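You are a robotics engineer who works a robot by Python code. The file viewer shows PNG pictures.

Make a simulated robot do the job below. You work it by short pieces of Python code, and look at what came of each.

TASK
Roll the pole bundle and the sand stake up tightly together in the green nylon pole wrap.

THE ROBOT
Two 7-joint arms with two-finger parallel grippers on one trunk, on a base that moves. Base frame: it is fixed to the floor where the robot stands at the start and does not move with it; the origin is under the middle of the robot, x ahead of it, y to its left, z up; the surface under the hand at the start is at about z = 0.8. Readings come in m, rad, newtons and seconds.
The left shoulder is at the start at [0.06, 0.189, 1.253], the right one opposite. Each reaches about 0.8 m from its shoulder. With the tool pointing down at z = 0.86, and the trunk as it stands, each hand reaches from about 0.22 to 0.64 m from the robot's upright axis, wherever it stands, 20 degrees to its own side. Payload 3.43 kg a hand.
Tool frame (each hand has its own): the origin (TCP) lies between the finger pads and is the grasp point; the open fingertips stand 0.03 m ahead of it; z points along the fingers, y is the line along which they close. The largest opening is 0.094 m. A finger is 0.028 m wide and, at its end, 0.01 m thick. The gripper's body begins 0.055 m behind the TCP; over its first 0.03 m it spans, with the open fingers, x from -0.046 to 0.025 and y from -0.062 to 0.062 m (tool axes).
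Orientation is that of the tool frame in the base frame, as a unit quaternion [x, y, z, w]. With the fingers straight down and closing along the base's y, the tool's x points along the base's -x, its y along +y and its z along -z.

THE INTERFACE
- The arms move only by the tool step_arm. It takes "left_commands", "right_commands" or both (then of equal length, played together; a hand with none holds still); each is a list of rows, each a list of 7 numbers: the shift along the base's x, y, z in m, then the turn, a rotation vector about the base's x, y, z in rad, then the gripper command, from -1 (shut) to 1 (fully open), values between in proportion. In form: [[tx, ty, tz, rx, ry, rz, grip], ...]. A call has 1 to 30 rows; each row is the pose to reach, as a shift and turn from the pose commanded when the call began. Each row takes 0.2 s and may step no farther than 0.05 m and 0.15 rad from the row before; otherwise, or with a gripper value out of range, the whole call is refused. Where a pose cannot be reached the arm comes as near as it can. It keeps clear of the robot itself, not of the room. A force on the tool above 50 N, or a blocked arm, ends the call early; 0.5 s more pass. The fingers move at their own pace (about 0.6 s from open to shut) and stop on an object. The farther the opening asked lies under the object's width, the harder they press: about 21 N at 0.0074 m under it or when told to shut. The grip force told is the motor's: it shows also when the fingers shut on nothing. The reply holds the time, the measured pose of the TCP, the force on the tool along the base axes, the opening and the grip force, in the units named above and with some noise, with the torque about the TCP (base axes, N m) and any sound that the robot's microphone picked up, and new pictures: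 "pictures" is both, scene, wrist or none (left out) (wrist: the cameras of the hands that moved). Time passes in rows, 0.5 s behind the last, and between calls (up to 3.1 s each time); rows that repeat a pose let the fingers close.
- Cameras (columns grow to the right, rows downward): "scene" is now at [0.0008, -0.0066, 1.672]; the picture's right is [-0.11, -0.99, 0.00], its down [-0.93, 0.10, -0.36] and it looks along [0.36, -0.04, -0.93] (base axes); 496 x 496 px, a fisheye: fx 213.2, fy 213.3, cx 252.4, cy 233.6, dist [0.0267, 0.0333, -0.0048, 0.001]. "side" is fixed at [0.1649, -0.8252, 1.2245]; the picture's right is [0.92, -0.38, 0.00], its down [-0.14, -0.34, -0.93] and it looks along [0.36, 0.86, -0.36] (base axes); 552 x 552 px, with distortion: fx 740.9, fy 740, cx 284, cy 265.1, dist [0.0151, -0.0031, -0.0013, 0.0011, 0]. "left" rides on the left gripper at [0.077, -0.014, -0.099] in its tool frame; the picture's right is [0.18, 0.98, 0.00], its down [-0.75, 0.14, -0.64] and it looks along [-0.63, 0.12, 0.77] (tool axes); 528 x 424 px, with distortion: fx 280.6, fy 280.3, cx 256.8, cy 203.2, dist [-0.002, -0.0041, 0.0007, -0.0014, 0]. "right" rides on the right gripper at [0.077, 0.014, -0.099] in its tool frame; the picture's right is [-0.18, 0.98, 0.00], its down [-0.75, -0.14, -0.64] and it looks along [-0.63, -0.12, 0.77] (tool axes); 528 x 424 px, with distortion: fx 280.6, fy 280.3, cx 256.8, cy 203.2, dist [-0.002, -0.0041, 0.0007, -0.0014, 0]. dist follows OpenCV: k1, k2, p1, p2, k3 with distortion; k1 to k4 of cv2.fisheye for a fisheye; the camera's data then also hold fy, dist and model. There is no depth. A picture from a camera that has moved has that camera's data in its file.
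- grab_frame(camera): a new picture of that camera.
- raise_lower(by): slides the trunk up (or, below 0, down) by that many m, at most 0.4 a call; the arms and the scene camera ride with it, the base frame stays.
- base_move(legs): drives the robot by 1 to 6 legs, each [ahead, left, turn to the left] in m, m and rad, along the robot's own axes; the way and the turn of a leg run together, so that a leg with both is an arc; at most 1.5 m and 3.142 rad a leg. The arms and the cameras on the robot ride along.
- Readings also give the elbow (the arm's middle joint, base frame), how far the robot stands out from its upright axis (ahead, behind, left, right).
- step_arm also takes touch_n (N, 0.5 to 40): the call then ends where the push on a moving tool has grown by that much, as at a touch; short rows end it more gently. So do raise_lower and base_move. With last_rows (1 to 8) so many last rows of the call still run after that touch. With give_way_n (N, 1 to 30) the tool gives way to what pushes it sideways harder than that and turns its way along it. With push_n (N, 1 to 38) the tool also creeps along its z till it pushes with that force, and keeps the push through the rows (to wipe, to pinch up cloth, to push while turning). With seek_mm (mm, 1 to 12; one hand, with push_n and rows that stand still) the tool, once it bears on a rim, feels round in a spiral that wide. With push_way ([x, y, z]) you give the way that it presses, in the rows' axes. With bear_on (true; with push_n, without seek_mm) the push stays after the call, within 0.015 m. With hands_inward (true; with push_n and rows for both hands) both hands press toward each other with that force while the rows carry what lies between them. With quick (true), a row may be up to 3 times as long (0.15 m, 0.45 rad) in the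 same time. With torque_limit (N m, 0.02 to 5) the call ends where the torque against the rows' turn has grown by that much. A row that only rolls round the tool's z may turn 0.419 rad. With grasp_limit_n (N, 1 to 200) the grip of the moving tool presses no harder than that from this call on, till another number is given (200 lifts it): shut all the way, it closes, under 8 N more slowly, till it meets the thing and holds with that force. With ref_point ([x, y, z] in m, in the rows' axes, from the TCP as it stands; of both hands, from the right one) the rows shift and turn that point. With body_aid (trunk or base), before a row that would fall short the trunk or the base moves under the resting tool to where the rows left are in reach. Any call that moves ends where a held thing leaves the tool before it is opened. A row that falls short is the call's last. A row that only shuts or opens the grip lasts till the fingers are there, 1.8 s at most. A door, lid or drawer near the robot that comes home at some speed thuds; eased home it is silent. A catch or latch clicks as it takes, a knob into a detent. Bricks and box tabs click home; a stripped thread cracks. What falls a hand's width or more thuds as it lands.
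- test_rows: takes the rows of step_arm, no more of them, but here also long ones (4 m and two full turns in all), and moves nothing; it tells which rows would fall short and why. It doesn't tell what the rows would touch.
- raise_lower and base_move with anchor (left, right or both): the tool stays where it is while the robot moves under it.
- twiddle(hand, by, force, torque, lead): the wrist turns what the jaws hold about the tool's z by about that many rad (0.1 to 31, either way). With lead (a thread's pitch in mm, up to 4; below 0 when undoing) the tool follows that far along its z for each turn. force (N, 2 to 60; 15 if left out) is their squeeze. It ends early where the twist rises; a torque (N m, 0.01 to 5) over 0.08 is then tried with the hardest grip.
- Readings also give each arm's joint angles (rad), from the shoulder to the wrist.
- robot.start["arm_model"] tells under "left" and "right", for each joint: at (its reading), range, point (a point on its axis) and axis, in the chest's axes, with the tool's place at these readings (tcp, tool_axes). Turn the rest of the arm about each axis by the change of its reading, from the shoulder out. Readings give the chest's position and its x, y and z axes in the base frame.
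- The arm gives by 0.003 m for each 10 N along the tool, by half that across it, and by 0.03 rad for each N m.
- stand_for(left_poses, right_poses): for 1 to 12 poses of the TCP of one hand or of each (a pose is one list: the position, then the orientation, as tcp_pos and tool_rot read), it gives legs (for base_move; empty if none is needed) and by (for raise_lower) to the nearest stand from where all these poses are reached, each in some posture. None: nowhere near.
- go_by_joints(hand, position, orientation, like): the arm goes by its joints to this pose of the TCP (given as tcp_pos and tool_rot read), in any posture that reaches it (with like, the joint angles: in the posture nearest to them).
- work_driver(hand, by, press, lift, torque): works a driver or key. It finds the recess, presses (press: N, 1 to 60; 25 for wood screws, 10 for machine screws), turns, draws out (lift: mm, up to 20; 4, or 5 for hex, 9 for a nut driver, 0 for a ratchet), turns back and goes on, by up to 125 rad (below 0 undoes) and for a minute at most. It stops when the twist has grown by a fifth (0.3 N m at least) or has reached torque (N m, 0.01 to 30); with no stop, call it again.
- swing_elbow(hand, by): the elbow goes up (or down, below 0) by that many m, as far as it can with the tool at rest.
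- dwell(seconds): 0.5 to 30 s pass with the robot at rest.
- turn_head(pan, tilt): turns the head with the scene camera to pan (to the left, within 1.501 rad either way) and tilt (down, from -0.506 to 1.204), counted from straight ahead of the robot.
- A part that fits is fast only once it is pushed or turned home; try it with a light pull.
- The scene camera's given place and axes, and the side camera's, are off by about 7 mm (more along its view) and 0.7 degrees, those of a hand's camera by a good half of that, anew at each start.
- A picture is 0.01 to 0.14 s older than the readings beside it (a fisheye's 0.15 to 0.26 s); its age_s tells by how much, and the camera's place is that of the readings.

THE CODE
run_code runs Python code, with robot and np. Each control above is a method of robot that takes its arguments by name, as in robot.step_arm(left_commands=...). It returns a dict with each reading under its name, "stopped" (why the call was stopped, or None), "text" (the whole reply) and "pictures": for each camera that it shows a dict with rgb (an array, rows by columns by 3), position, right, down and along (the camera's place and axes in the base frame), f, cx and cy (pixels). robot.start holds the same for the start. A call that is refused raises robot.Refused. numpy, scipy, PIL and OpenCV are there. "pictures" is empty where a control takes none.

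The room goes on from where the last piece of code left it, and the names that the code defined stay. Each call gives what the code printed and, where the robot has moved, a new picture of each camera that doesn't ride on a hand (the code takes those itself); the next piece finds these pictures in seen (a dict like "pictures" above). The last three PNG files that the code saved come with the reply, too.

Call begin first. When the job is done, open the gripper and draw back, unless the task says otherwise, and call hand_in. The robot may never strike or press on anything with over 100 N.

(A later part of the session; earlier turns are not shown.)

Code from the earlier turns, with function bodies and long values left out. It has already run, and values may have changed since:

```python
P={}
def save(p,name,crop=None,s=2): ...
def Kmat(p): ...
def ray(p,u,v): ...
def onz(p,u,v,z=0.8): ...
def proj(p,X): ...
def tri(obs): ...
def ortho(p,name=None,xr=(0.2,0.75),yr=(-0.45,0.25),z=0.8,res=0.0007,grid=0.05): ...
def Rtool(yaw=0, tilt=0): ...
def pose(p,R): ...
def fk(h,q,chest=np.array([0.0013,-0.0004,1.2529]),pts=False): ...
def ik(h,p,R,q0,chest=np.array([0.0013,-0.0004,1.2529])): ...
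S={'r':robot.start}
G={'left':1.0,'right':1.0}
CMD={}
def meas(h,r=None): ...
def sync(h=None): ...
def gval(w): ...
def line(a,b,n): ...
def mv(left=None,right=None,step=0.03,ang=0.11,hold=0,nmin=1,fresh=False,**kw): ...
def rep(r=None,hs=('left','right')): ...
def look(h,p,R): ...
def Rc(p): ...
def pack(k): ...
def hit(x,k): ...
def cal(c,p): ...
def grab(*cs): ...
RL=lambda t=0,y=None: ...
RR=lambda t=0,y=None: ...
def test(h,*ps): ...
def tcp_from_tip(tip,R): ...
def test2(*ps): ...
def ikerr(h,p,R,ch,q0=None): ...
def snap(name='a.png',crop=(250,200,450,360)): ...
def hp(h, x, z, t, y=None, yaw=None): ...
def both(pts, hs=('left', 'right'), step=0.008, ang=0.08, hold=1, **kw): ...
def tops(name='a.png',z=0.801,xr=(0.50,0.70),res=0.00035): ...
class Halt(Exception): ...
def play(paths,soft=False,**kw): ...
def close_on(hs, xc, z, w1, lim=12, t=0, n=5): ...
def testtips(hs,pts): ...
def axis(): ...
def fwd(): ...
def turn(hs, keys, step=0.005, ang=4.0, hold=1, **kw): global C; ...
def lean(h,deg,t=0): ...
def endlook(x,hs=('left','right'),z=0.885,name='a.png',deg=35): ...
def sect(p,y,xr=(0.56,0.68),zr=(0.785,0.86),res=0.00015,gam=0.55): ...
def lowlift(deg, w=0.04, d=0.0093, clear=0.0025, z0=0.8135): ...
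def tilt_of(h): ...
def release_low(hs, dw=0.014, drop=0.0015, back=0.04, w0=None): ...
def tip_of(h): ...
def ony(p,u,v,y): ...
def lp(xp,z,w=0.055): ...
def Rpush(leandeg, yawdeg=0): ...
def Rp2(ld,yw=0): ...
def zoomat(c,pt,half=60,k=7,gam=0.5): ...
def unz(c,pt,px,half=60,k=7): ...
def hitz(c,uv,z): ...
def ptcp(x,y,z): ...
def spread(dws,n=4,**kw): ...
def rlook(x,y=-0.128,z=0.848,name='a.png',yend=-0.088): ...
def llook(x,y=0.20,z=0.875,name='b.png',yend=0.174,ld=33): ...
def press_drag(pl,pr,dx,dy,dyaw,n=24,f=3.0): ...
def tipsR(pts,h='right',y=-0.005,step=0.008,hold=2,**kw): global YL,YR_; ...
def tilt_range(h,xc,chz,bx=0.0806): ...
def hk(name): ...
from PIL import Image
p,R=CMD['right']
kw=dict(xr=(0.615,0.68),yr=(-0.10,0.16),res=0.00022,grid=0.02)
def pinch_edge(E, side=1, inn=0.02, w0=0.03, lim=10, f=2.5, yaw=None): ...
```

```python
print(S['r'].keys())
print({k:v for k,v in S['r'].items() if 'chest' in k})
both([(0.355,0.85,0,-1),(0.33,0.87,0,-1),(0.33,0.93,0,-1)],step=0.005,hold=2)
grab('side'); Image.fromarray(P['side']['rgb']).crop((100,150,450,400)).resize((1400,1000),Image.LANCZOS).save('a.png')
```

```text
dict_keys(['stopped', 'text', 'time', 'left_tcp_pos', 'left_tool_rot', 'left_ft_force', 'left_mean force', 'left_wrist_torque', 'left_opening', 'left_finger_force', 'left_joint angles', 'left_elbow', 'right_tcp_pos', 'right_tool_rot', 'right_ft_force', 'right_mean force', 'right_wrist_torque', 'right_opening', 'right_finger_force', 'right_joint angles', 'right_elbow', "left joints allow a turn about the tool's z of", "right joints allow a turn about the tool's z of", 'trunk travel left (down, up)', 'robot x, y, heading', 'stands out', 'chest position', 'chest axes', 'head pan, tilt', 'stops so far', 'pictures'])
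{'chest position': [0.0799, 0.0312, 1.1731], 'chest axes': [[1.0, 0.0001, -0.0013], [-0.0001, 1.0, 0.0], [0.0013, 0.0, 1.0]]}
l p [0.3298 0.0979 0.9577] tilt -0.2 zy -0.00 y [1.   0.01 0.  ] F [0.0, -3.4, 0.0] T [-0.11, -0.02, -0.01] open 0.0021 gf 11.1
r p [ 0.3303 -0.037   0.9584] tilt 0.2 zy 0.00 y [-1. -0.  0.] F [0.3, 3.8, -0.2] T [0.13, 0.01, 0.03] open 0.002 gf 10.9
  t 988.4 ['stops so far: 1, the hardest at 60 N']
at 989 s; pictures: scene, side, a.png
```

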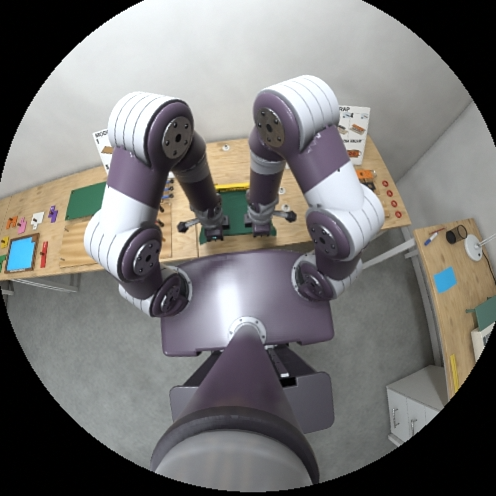

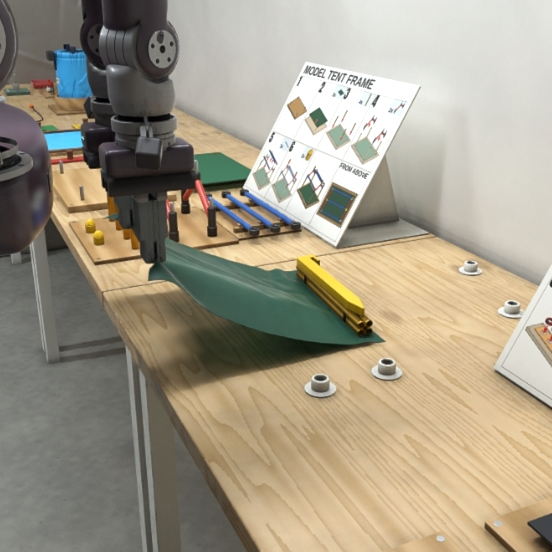

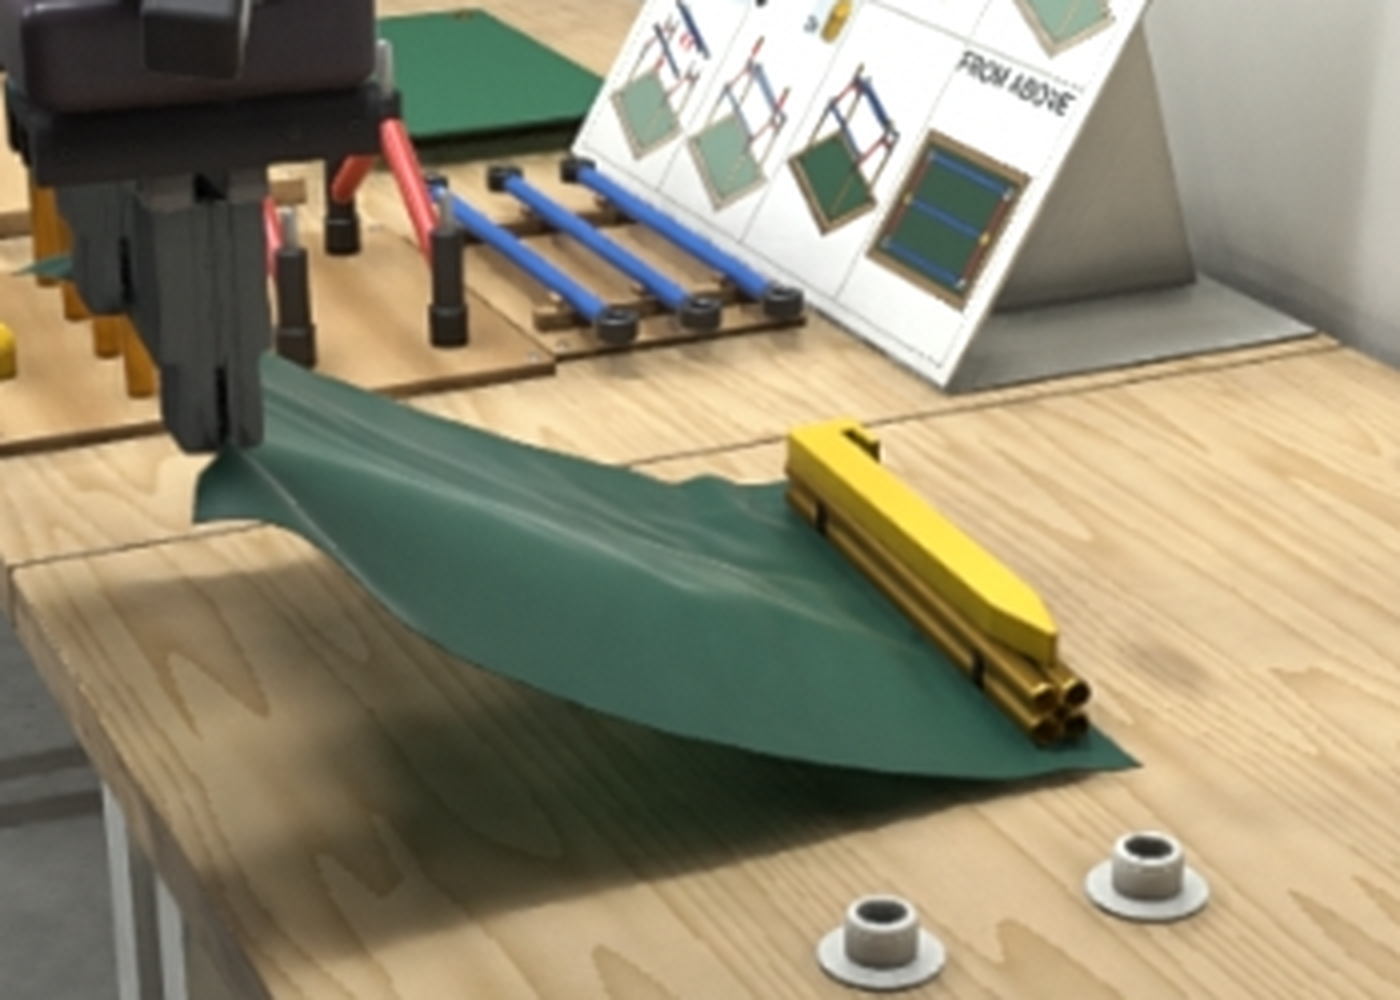

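```python
YL=0.095; YR_=-0.035
both([(0.33,0.935,0,-1),(0.33,0.972,0,-1)],step=0.004,hold=2)
grab('side','left','right'); Image.fromarray(P['side']['rgb']).crop((100,150,450,400)).resize((1400,1000),Image.LANCZOS).save('a.png')
tops('b.png',z=0.8375,xr=(0.50,0.62),res=0.0003)
print(S['r']['chest position'])
```

```text
l p [0.3307 0.096  0.9993] tilt -0.2 zy 0.00 y [1.   0.01 0.  ] F [-0.3, 0.9, 0.5] T [-0.02, -0.01, -0.01] open 0.0021 gf 10.7
r p [ 0.3306 -0.0366  1.0003] tilt 0.1 zy -0.00 y [-1.  0.  0.] F [0.5, -0.1, -0.1] T [-0.02, 0.0, 0.01] open 0.002 gf 11.1
  t 991.6 ['stops so far: 1, the hardest at 60 N']
[0.079, 0.0306, 1.1851]
at 992 s; pictures: scene, side, a.png, b.png
```

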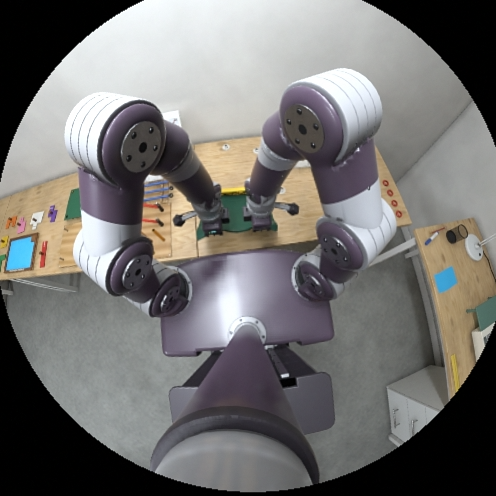

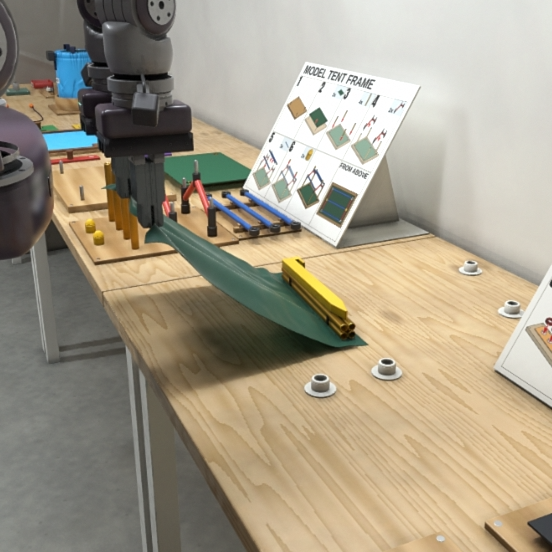

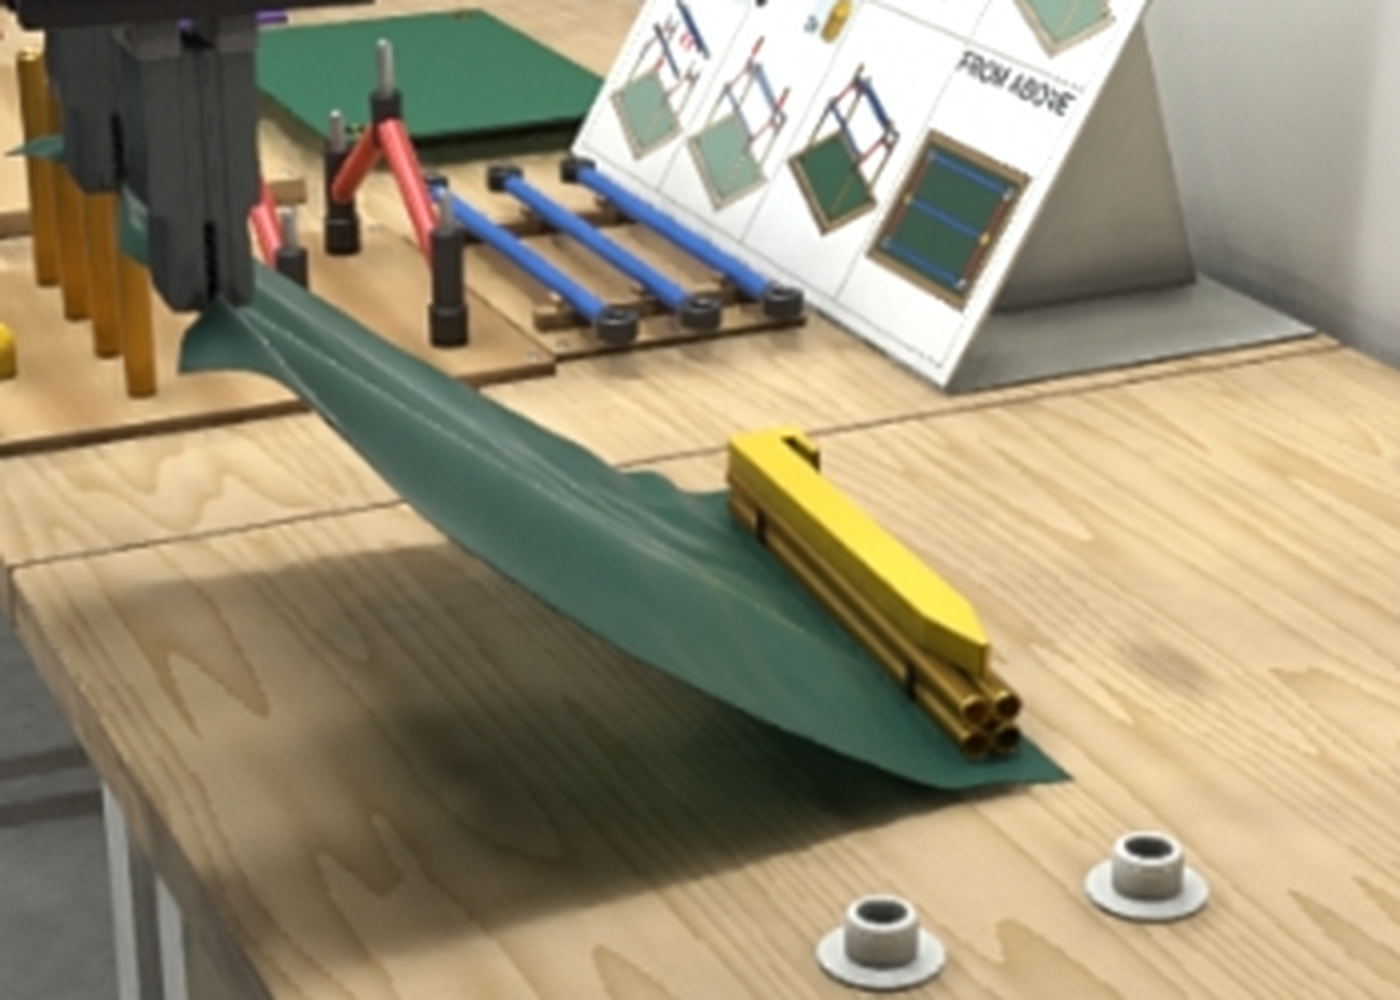

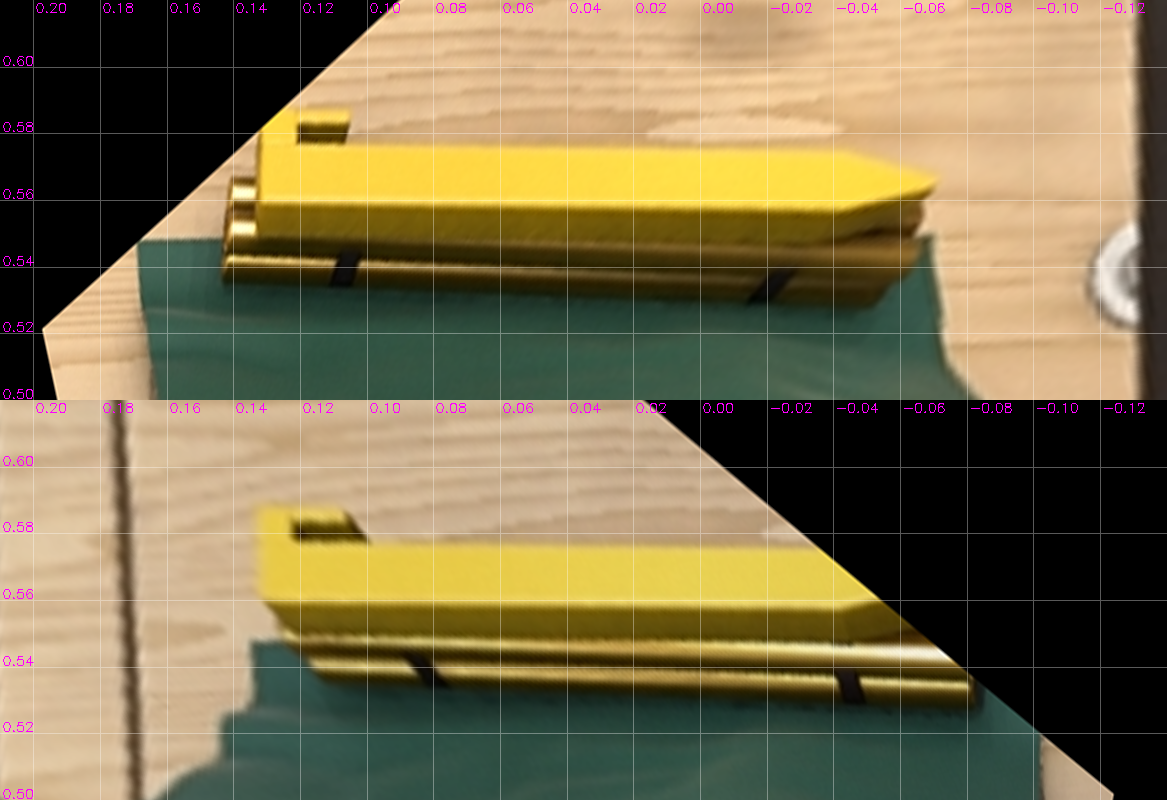

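```python
def arc(cx,cz,r,a): return cx+r*np.cos(np.radians(a)),cz+r*np.sin(np.radians(a))
pts=[(*arc(0.560,0.803,0.276,a),t) for a,t in((140,0),(125,0),(110,0),(100,-3))]+[(0.557,1.072,-8)]+[(*arc(0.559,0.838,r,a),t) for a,r,t in((75,0.236,-16),(60,0.235,-24),(45,0.234,-30),(30,0.232,-36),(15,0.228,-40),(0,0.222,-42),(-5,0.220,-42))]
print(np.round(pts,3))
testtips(('left','right'),pts)
print(S['r']['trunk travel left (down, up)'])
```

```text
[[  0.349   0.98    0.   ]
 [  0.402   1.029   0.   ]
 [  0.466   1.062   0.   ]
 [  0.512   1.075  -3.   ]
 [  0.557   1.072  -8.   ]
 [  0.62    1.066 -16.   ]
 [  0.677   1.042 -24.   ]
 [  0.724   1.003 -30.   ]
 [  0.76    0.954 -36.   ]
 [  0.779   0.897 -40.   ]
 [  0.781   0.838 -42.   ]
 [  0.778   0.819 -42.   ]]
every row is in reach
[-0.76, 0.23]
at 992 s; pictures: scene, side
```

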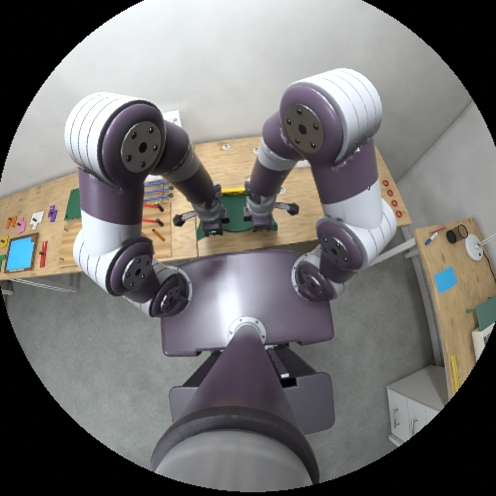

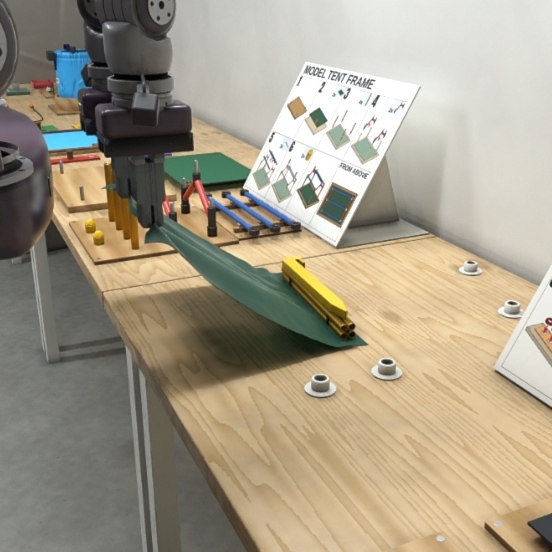

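```python
def sideview(name='a.png',crop=(200,100,500,400),k=4):
    grab('side'); im=Image.fromarray(P['side']['rgb']).crop(crop); im.resize((im.width*k,im.height*k),Image.LANCZOS).save(name)
both([(x,z,t,-1) for x,z,t in pts[:5]],step=0.008,ang=0.02,hold=2)
sideview()
```

```text
l p [0.5535 0.0934 1.0992] tilt -8.2 zy 0.00 y [0.99 0.   0.14] F [0.5, -0.6, 1.0] T [-0.02, 0.02, 0.01] open 0.0021 gf 10.5
r p [ 0.5535 -0.036   1.0993] tilt -8.1 zy -0.01 y [-0.99 -0.   -0.14] F [-0.4, 0.6, -0.7] T [-0.01, 0.04, 0.0] open 0.002 gf 10.6
  t 1000.1 ['stops so far: 1, the hardest at 60 N']
at 1000 s; pictures: scene, side, a.png
```

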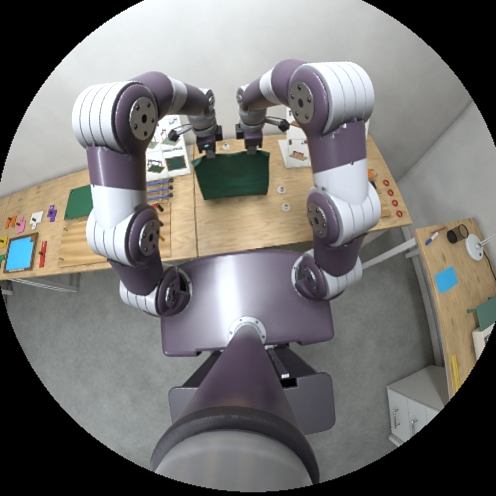

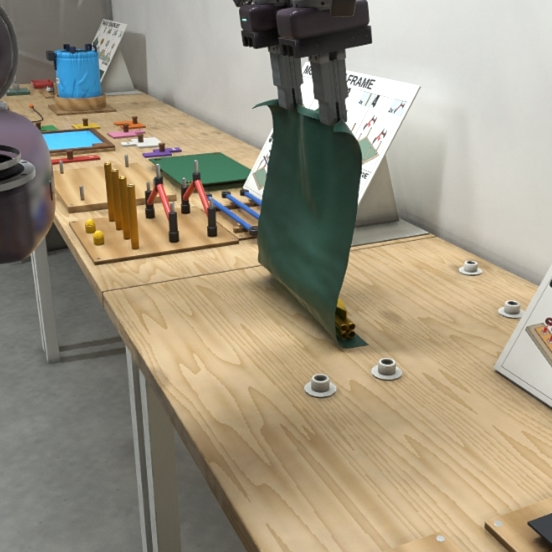

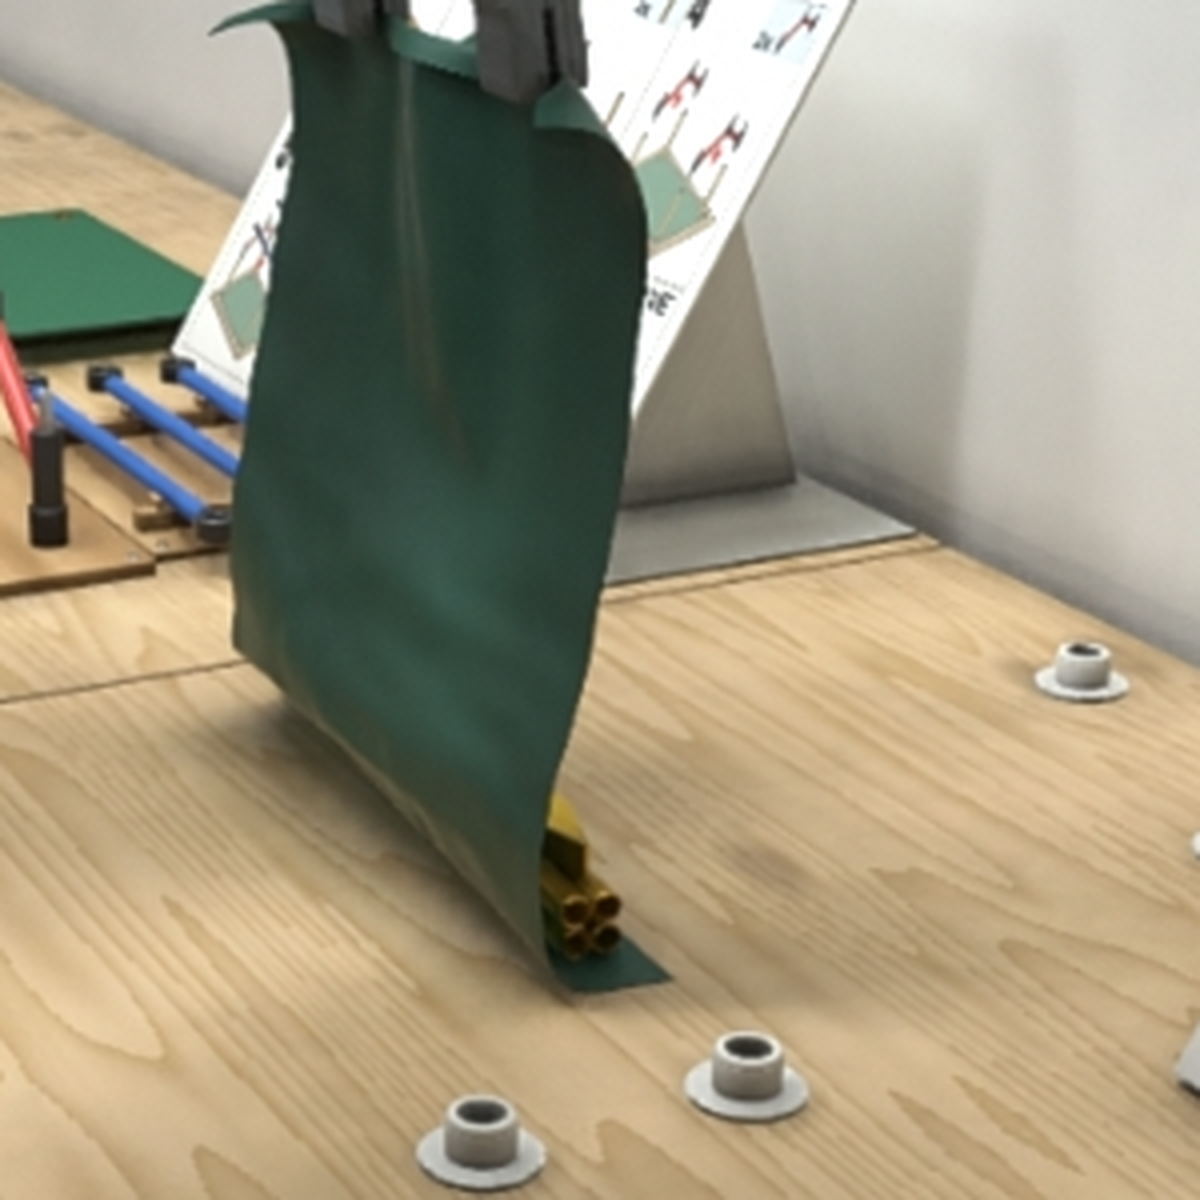

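```python
both([(*arc(0.559,0.838,r,a),t,-1) for a,r,t in((75,0.232,-16),(60,0.229,-24),(45,0.226,-30))],step=0.006,ang=0.014,hold=2)
sideview(crop=(240,120,540,400))
```

```text
l p [0.7048 0.0946 1.023 ] tilt -30.2 zy 0.00 y [0.86 0.   0.5 ] F [0.1, 0.2, 0.0] T [0.0, 0.04, 0.05] open 0.0021 gf 10.9
r p [ 0.7042 -0.0347  1.0227] tilt -30.0 zy -0.01 y [-0.87 -0.   -0.5 ] F [0.8, 0.5, 1.3] T [0.01, 0.04, 0.0] open 0.002 gf 10.7
  t 1007.7 ['stops so far: 1, the hardest at 60 N']
at 1008 s; pictures: scene, side, a.png
```

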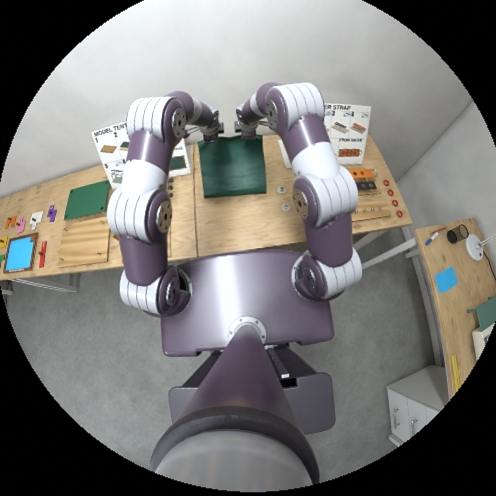

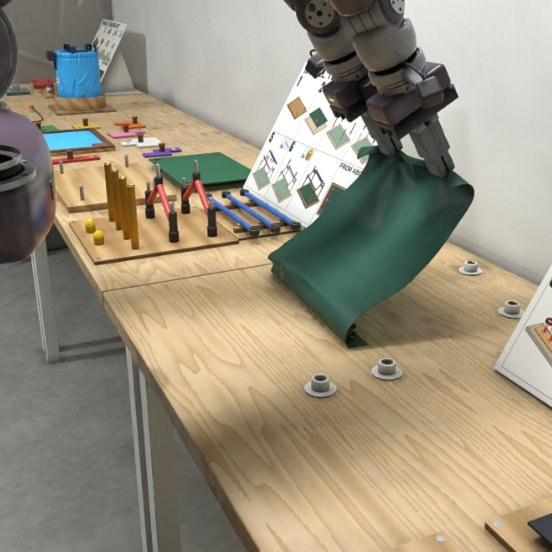

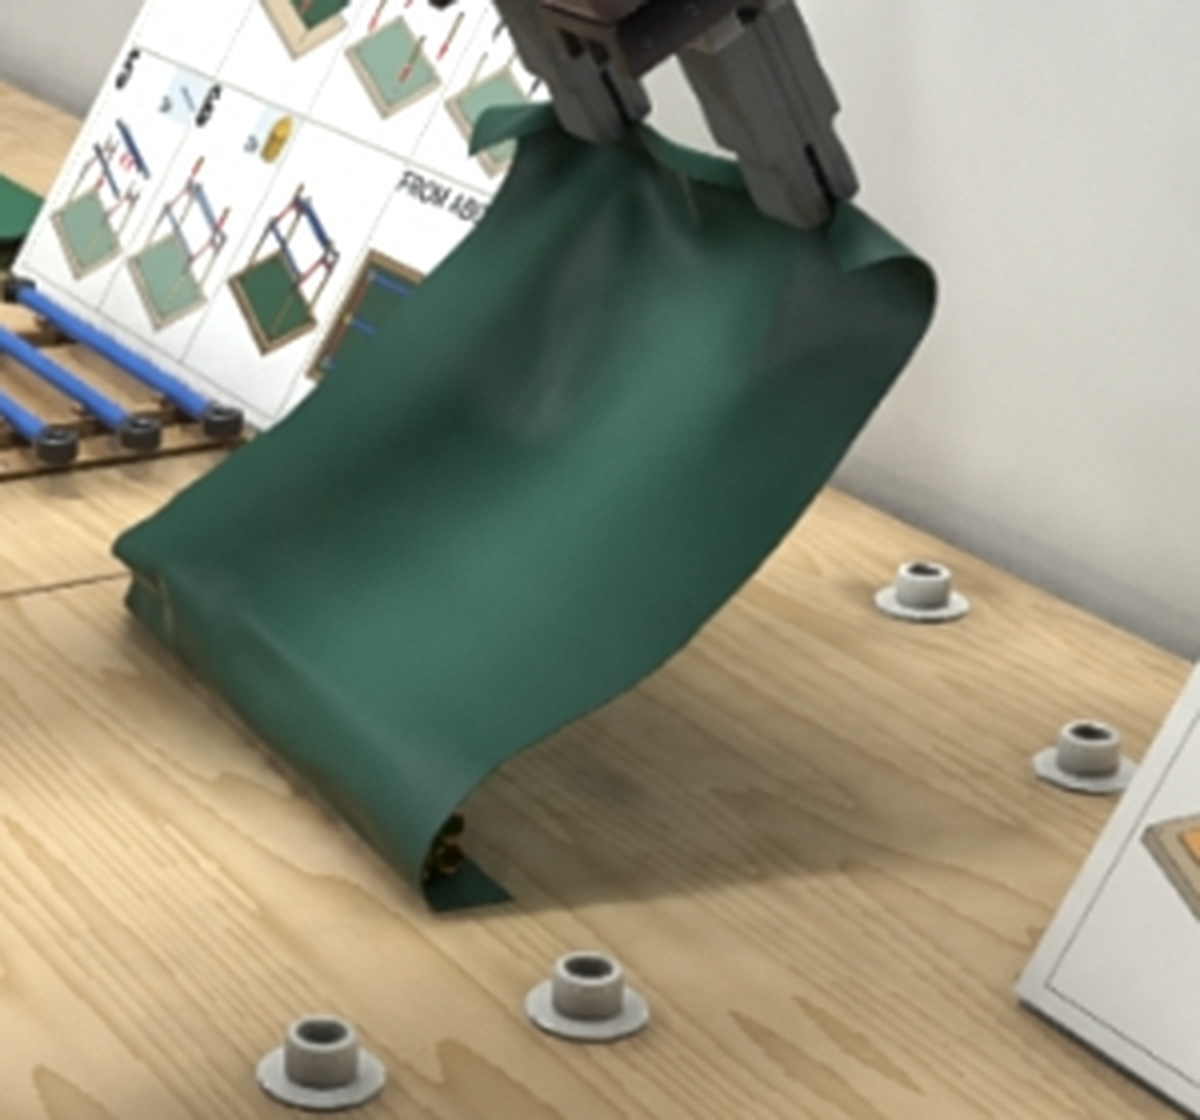

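```python
both([(*arc(0.559,0.838,r,a),t,-1) for a,r,t in((30,0.220,-34),(15,0.213,-37),(0,0.207,-39),(-5,0.207,-39))],step=0.006,ang=0.014,hold=2)
sideview(crop=(250,170,550,400))
```

```text
l p [0.7479 0.0943 0.8404] tilt -39.1 zy 0.00 y [0.78 0.01 0.63] F [-0.5, 0.3, -0.4] T [0.01, 0.02, 0.04] open 0.0021 gf 10.6
r p [ 0.7459 -0.0378  0.8426] tilt -38.9 zy -0.00 y [-0.78  0.   -0.63] F [-0.3, -0.5, -0.1] T [0.01, -0.01, -0.01] open 0.002 gf 11.0
  t 1016.4 ['stops so far: 1, the hardest at 60 N']
at 1016 s; pictures: scene, side, a.png
```

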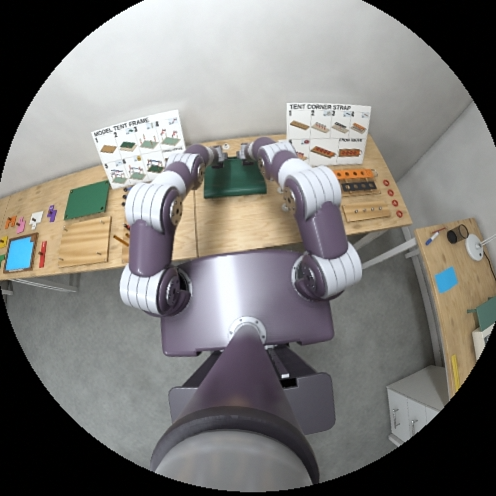

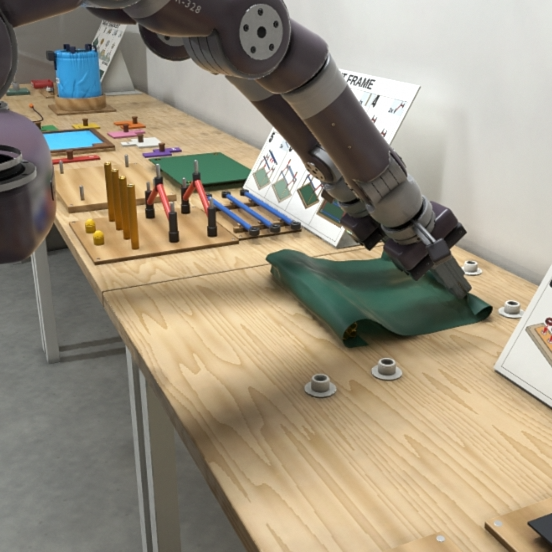

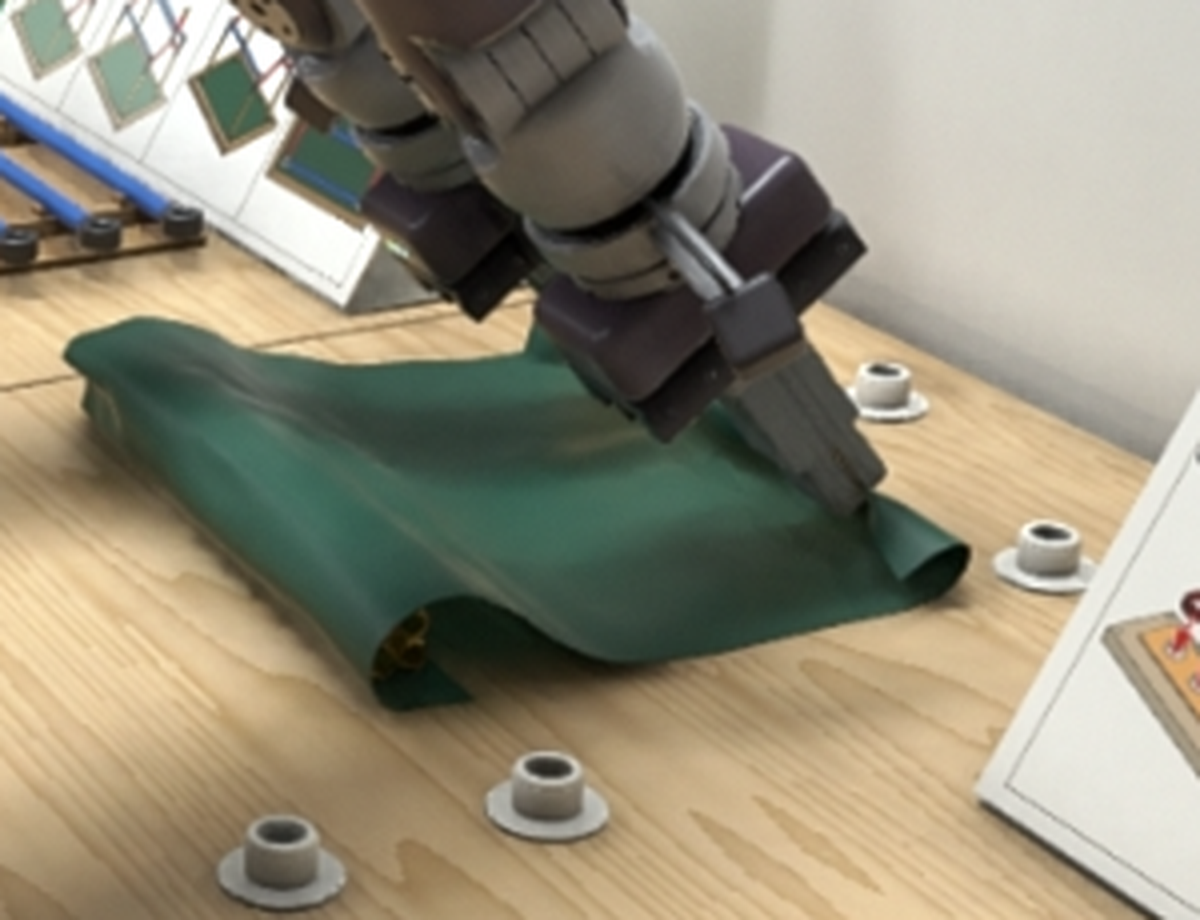

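```python
x0,z0=tip_of('left')
both([(x0+0.002,z0+0.006,-39,gval(0.008)),(x0+0.004,z0+0.012,-39,gval(0.022))],step=0.003,hold=3,verbose=False)
both([(x0-0.02,z0+0.05,-39,None),(0.70,0.91,-39,None)],step=0.008,hold=1,verbose=False)
both([(0.60,0.92,0,gval(0.06))],step=0.012,ang=0.03,hold=2)
sideview(crop=(250,170,550,400))
grab('left','right'); tops('b.png',z=0.82,xr=(0.52,0.70),res=0.0003)
```

```text
l p [0.6012 0.0943 0.9488] tilt -0.2 zy 0.00 y [1.   0.01 0.  ] F [1.0, -0.6, -0.9] T [0.03, 0.03, -0.03] open 0.0598 gf 0.1
r p [ 0.5992 -0.0365  0.9496] tilt 0.1 zy -0.01 y [-1.  0.  0.] F [0.7, -0.7, 0.7] T [0.05, 0.02, 0.0] open 0.0603 gf 0.1
  t 1027.6 ['stops so far: 1, the hardest at 60 N']
at 1028 s; pictures: scene, side, a.png, b.png
```

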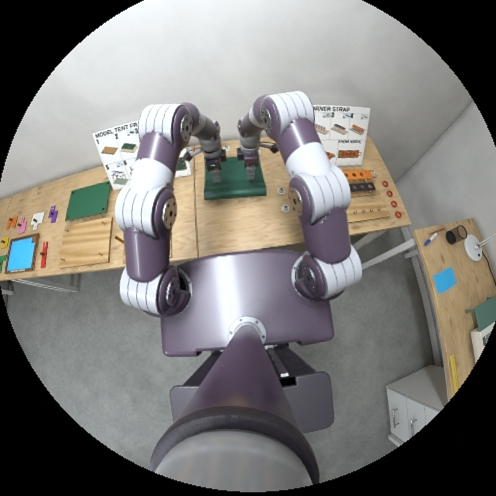

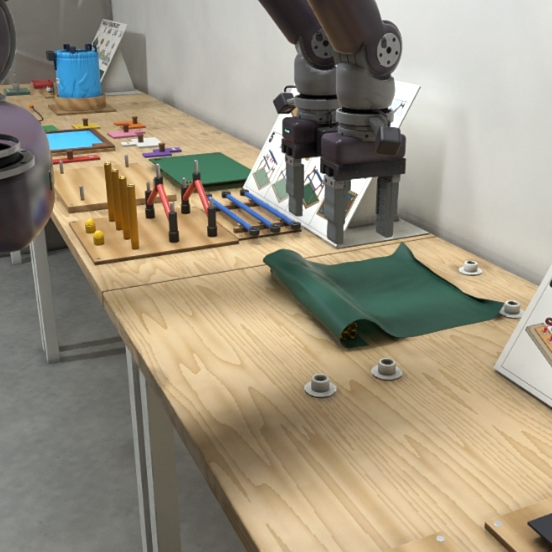

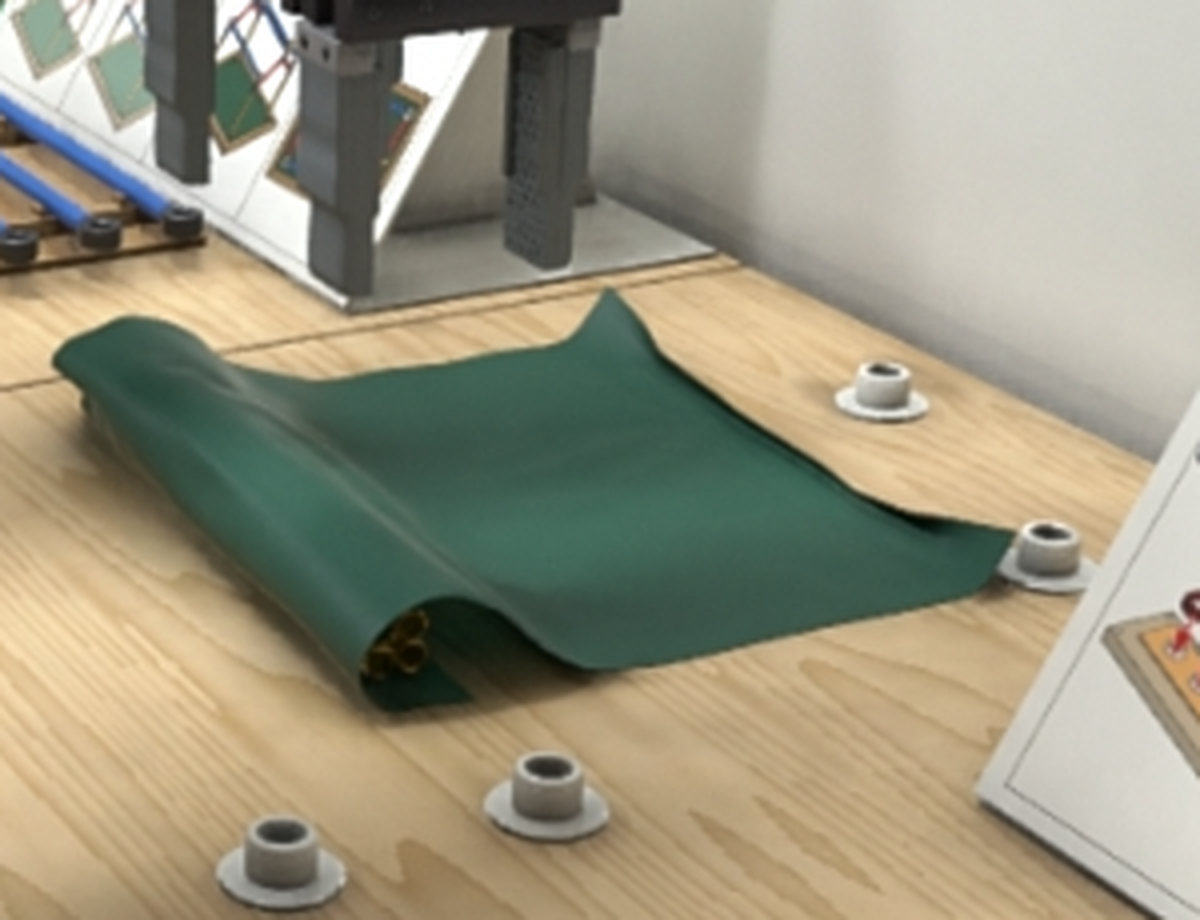

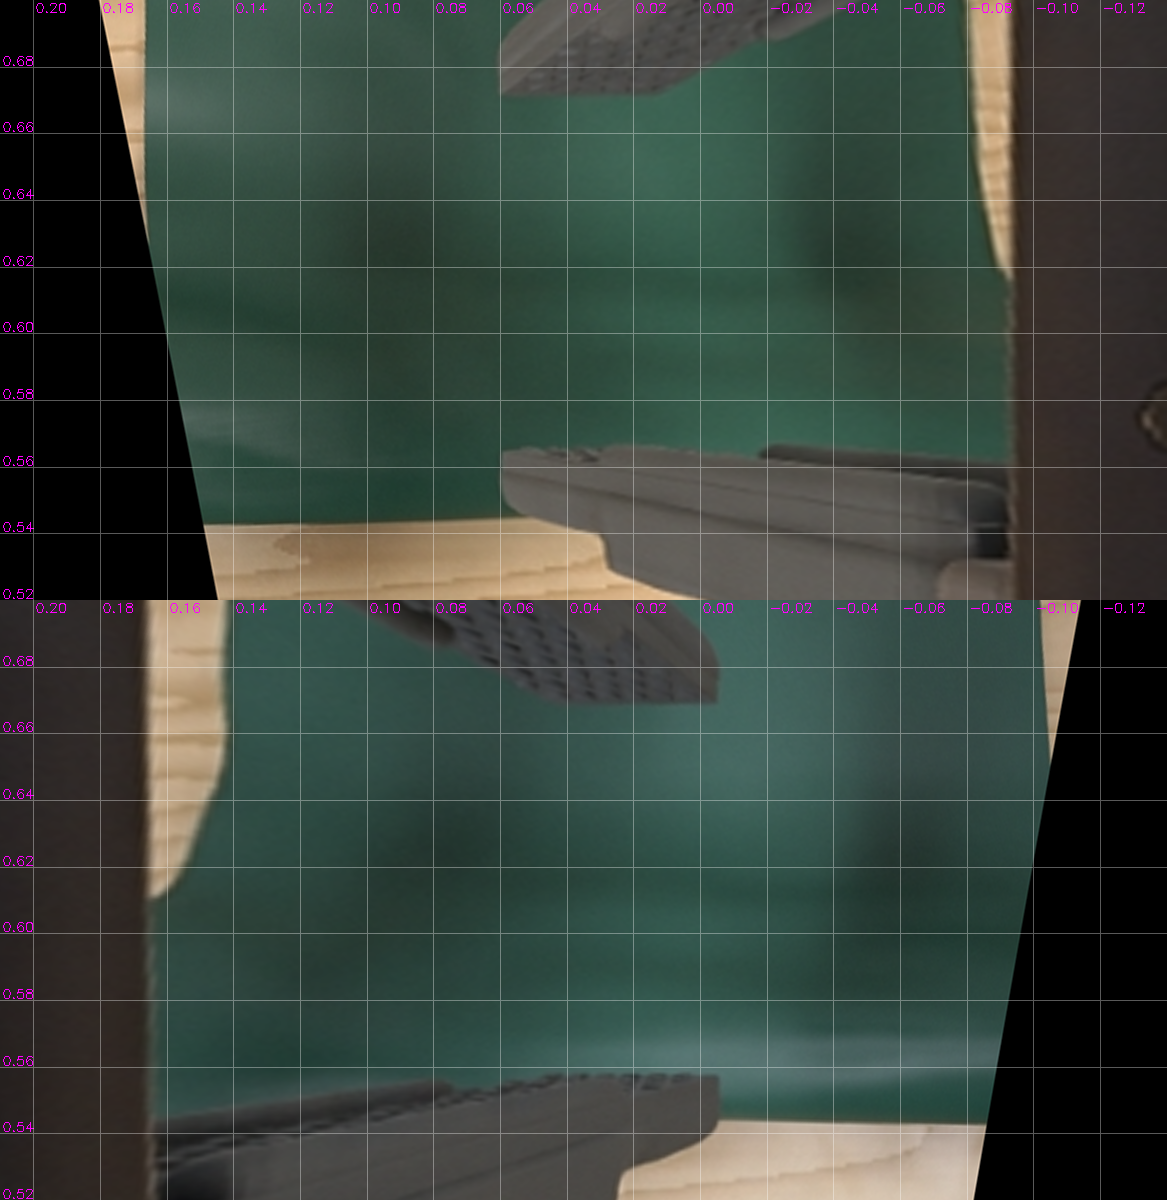

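```python
rlook(0.575,y=-0.137,z=0.850,name='a.png',yend=-0.081)
llook(0.59,y=0.205,z=0.88,name='b.png',yend=0.140)
Image.fromarray(np.hstack([zoomat('right',[0.567,-0.081,0.82],half=70,k=5),zoomat('left',[0.572,0.14,0.82],half=70,k=5)])).save('c.png')
```

```text
at 1040 s; pictures: scene, side, a.png, b.png, c.png
```

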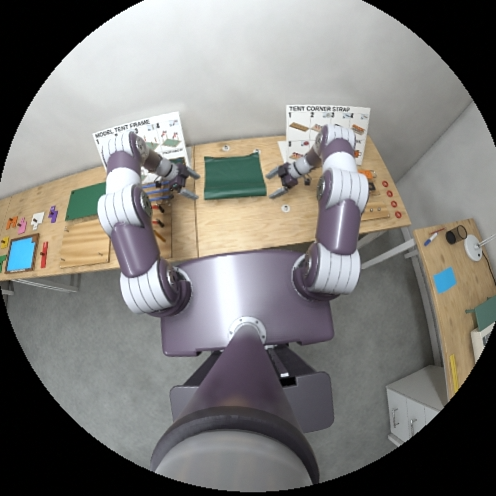

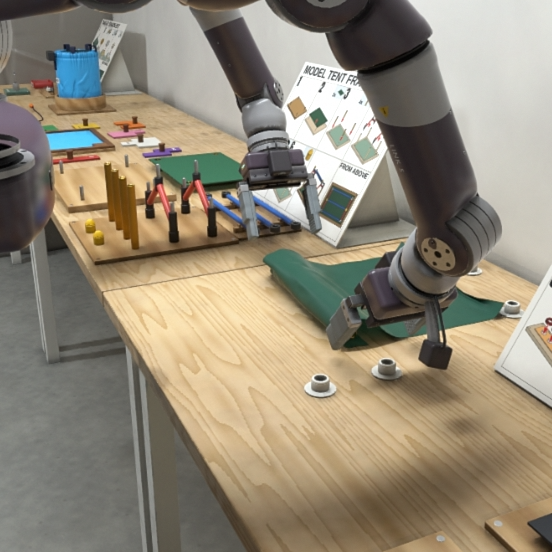

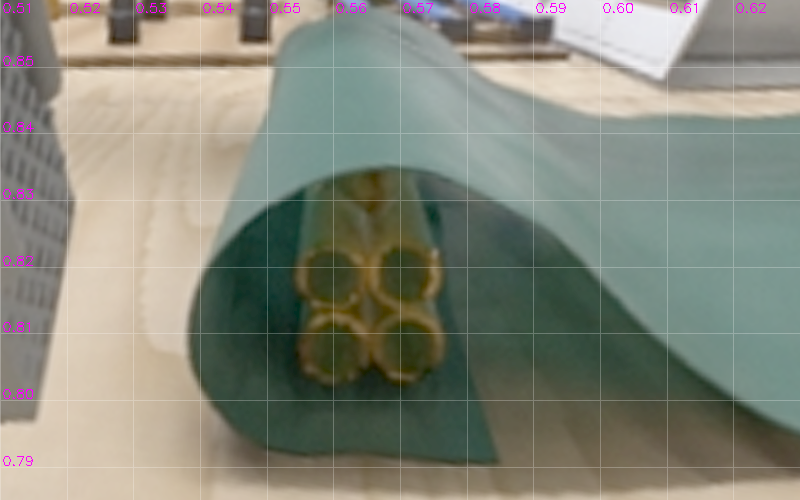

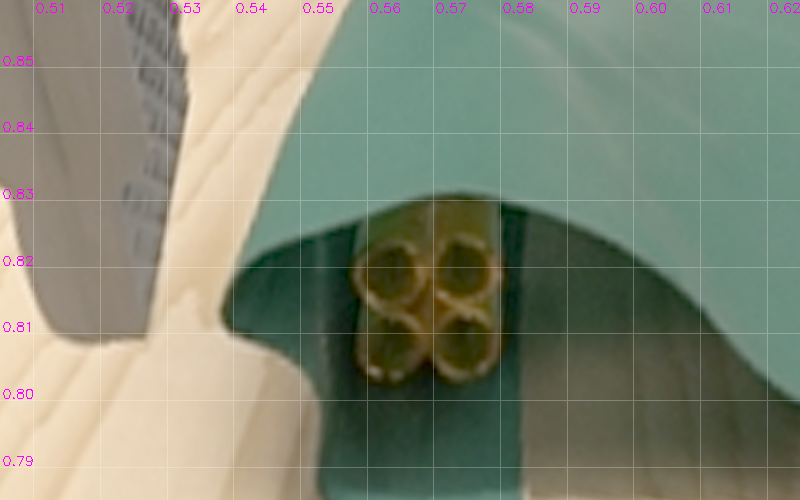

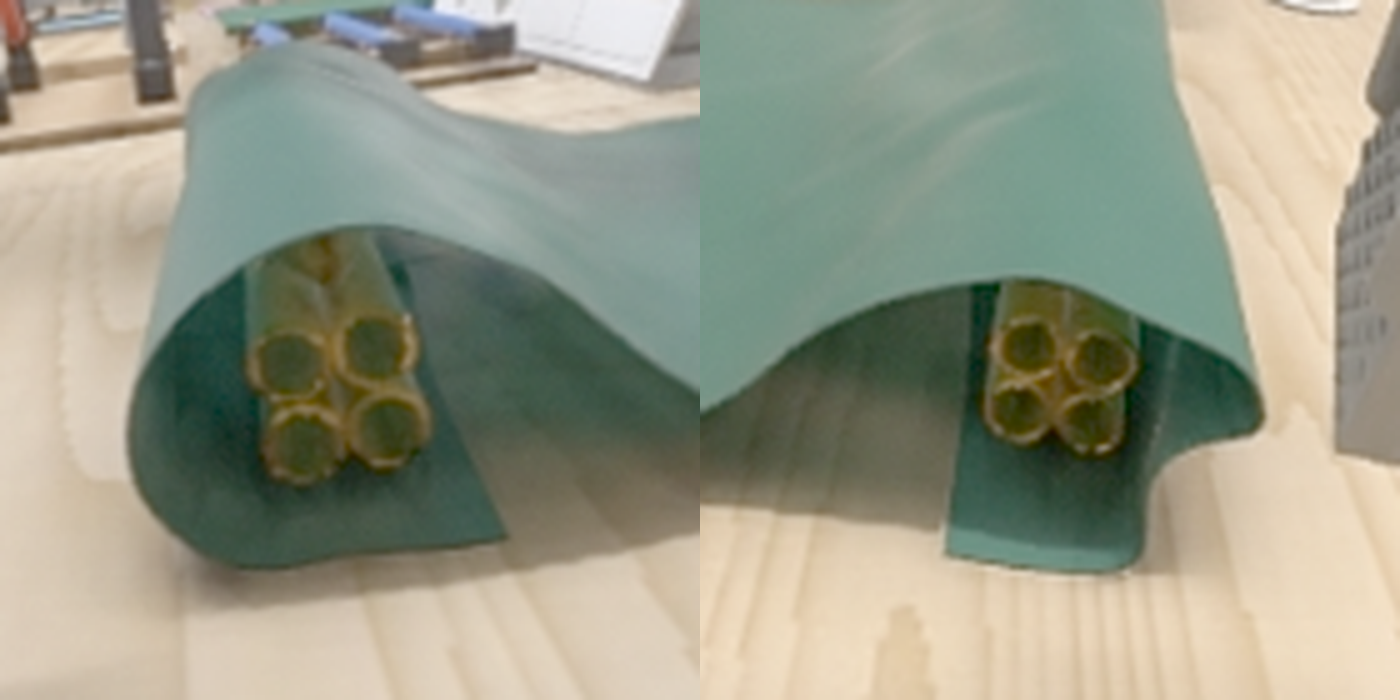

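```python
def unlook(h,x=None):
    p,R=CMD[h]; mv(**{h:([p[0],p[1],0.93],R,None)},step=0.012,verbose=False)
    mv(**{h:([p[0],p[1]+(-0.04 if h=='left' else 0.03),0.94],(RL if h=='left' else RR)(),None)},step=0.015,ang=0.06,verbose=False)
unlook('left')
YAW=-0.9; YL=0.033; XC=0.5673
def straddle(pts,h='left',step=0.003,hold=2,**kw):
    # pts: (near face, far face relative to XC in mm, tip z)
    return both([(XC+(a+b)/2000,z,0,gval((b-a)/1000)) for a,b,z in pts],hs=(h,),step=step,hold=hold,**kw)
def endview(name='a.png',y=(-0.081,),x=None,zr=(0.785,0.865)):
    x=XC if x is None else x
    grab('right','side','left')
    a=sect(P['right'],y[0],xr=(x-0.06,x+0.06),zr=zr)
    u,v=proj(P['side'],np.array([[x,0.0,0.82]]))[0].astype(int)
    s=np.array(Image.fromarray(P['side']['rgb']).crop((u-75,v-60,u+85,v+50)).resize((800,550),Image.LANCZOS))
    l=np.array(Image.fromarray(P['left']['rgb'][:300]).resize((800,455),Image.LANCZOS))
    r=np.array(Image.fromarray(P['right']['rgb'][:300]).rotate(180).resize((800,455),Image.LANCZOS))
    im=Image.new('RGB',(1600,max(a.shape[0],550)+455)); H=max(a.shape[0],550)
    for q,xy in((a,(0,0)),(s,(800,0)),(l,(0,H)),(r,(800,H))): im.paste(Image.fromarray(q),xy)
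    im.save(name)
straddle([(-31,23,0.89)],step=0.015,hold=0,verbose=False)
straddle([(-31,23,0.85)],step=0.01,hold=2,verbose=False)
straddle([(-31,23,0.832),(-29,22,0.822)])
endview()
```

```text
l p [0.5647 0.0327 0.8503] tilt -0.2 zy 0.01 y [ 1.   -0.01  0.  ] F [-0.5, -0.4, -0.7] T [-0.02, -0.01, -0.03] open 0.0517 gf 0.0
  t 1051.3 ['stops so far: 1, the hardest at 60 N']
at 1051 s; pictures: scene, side, a.png
```

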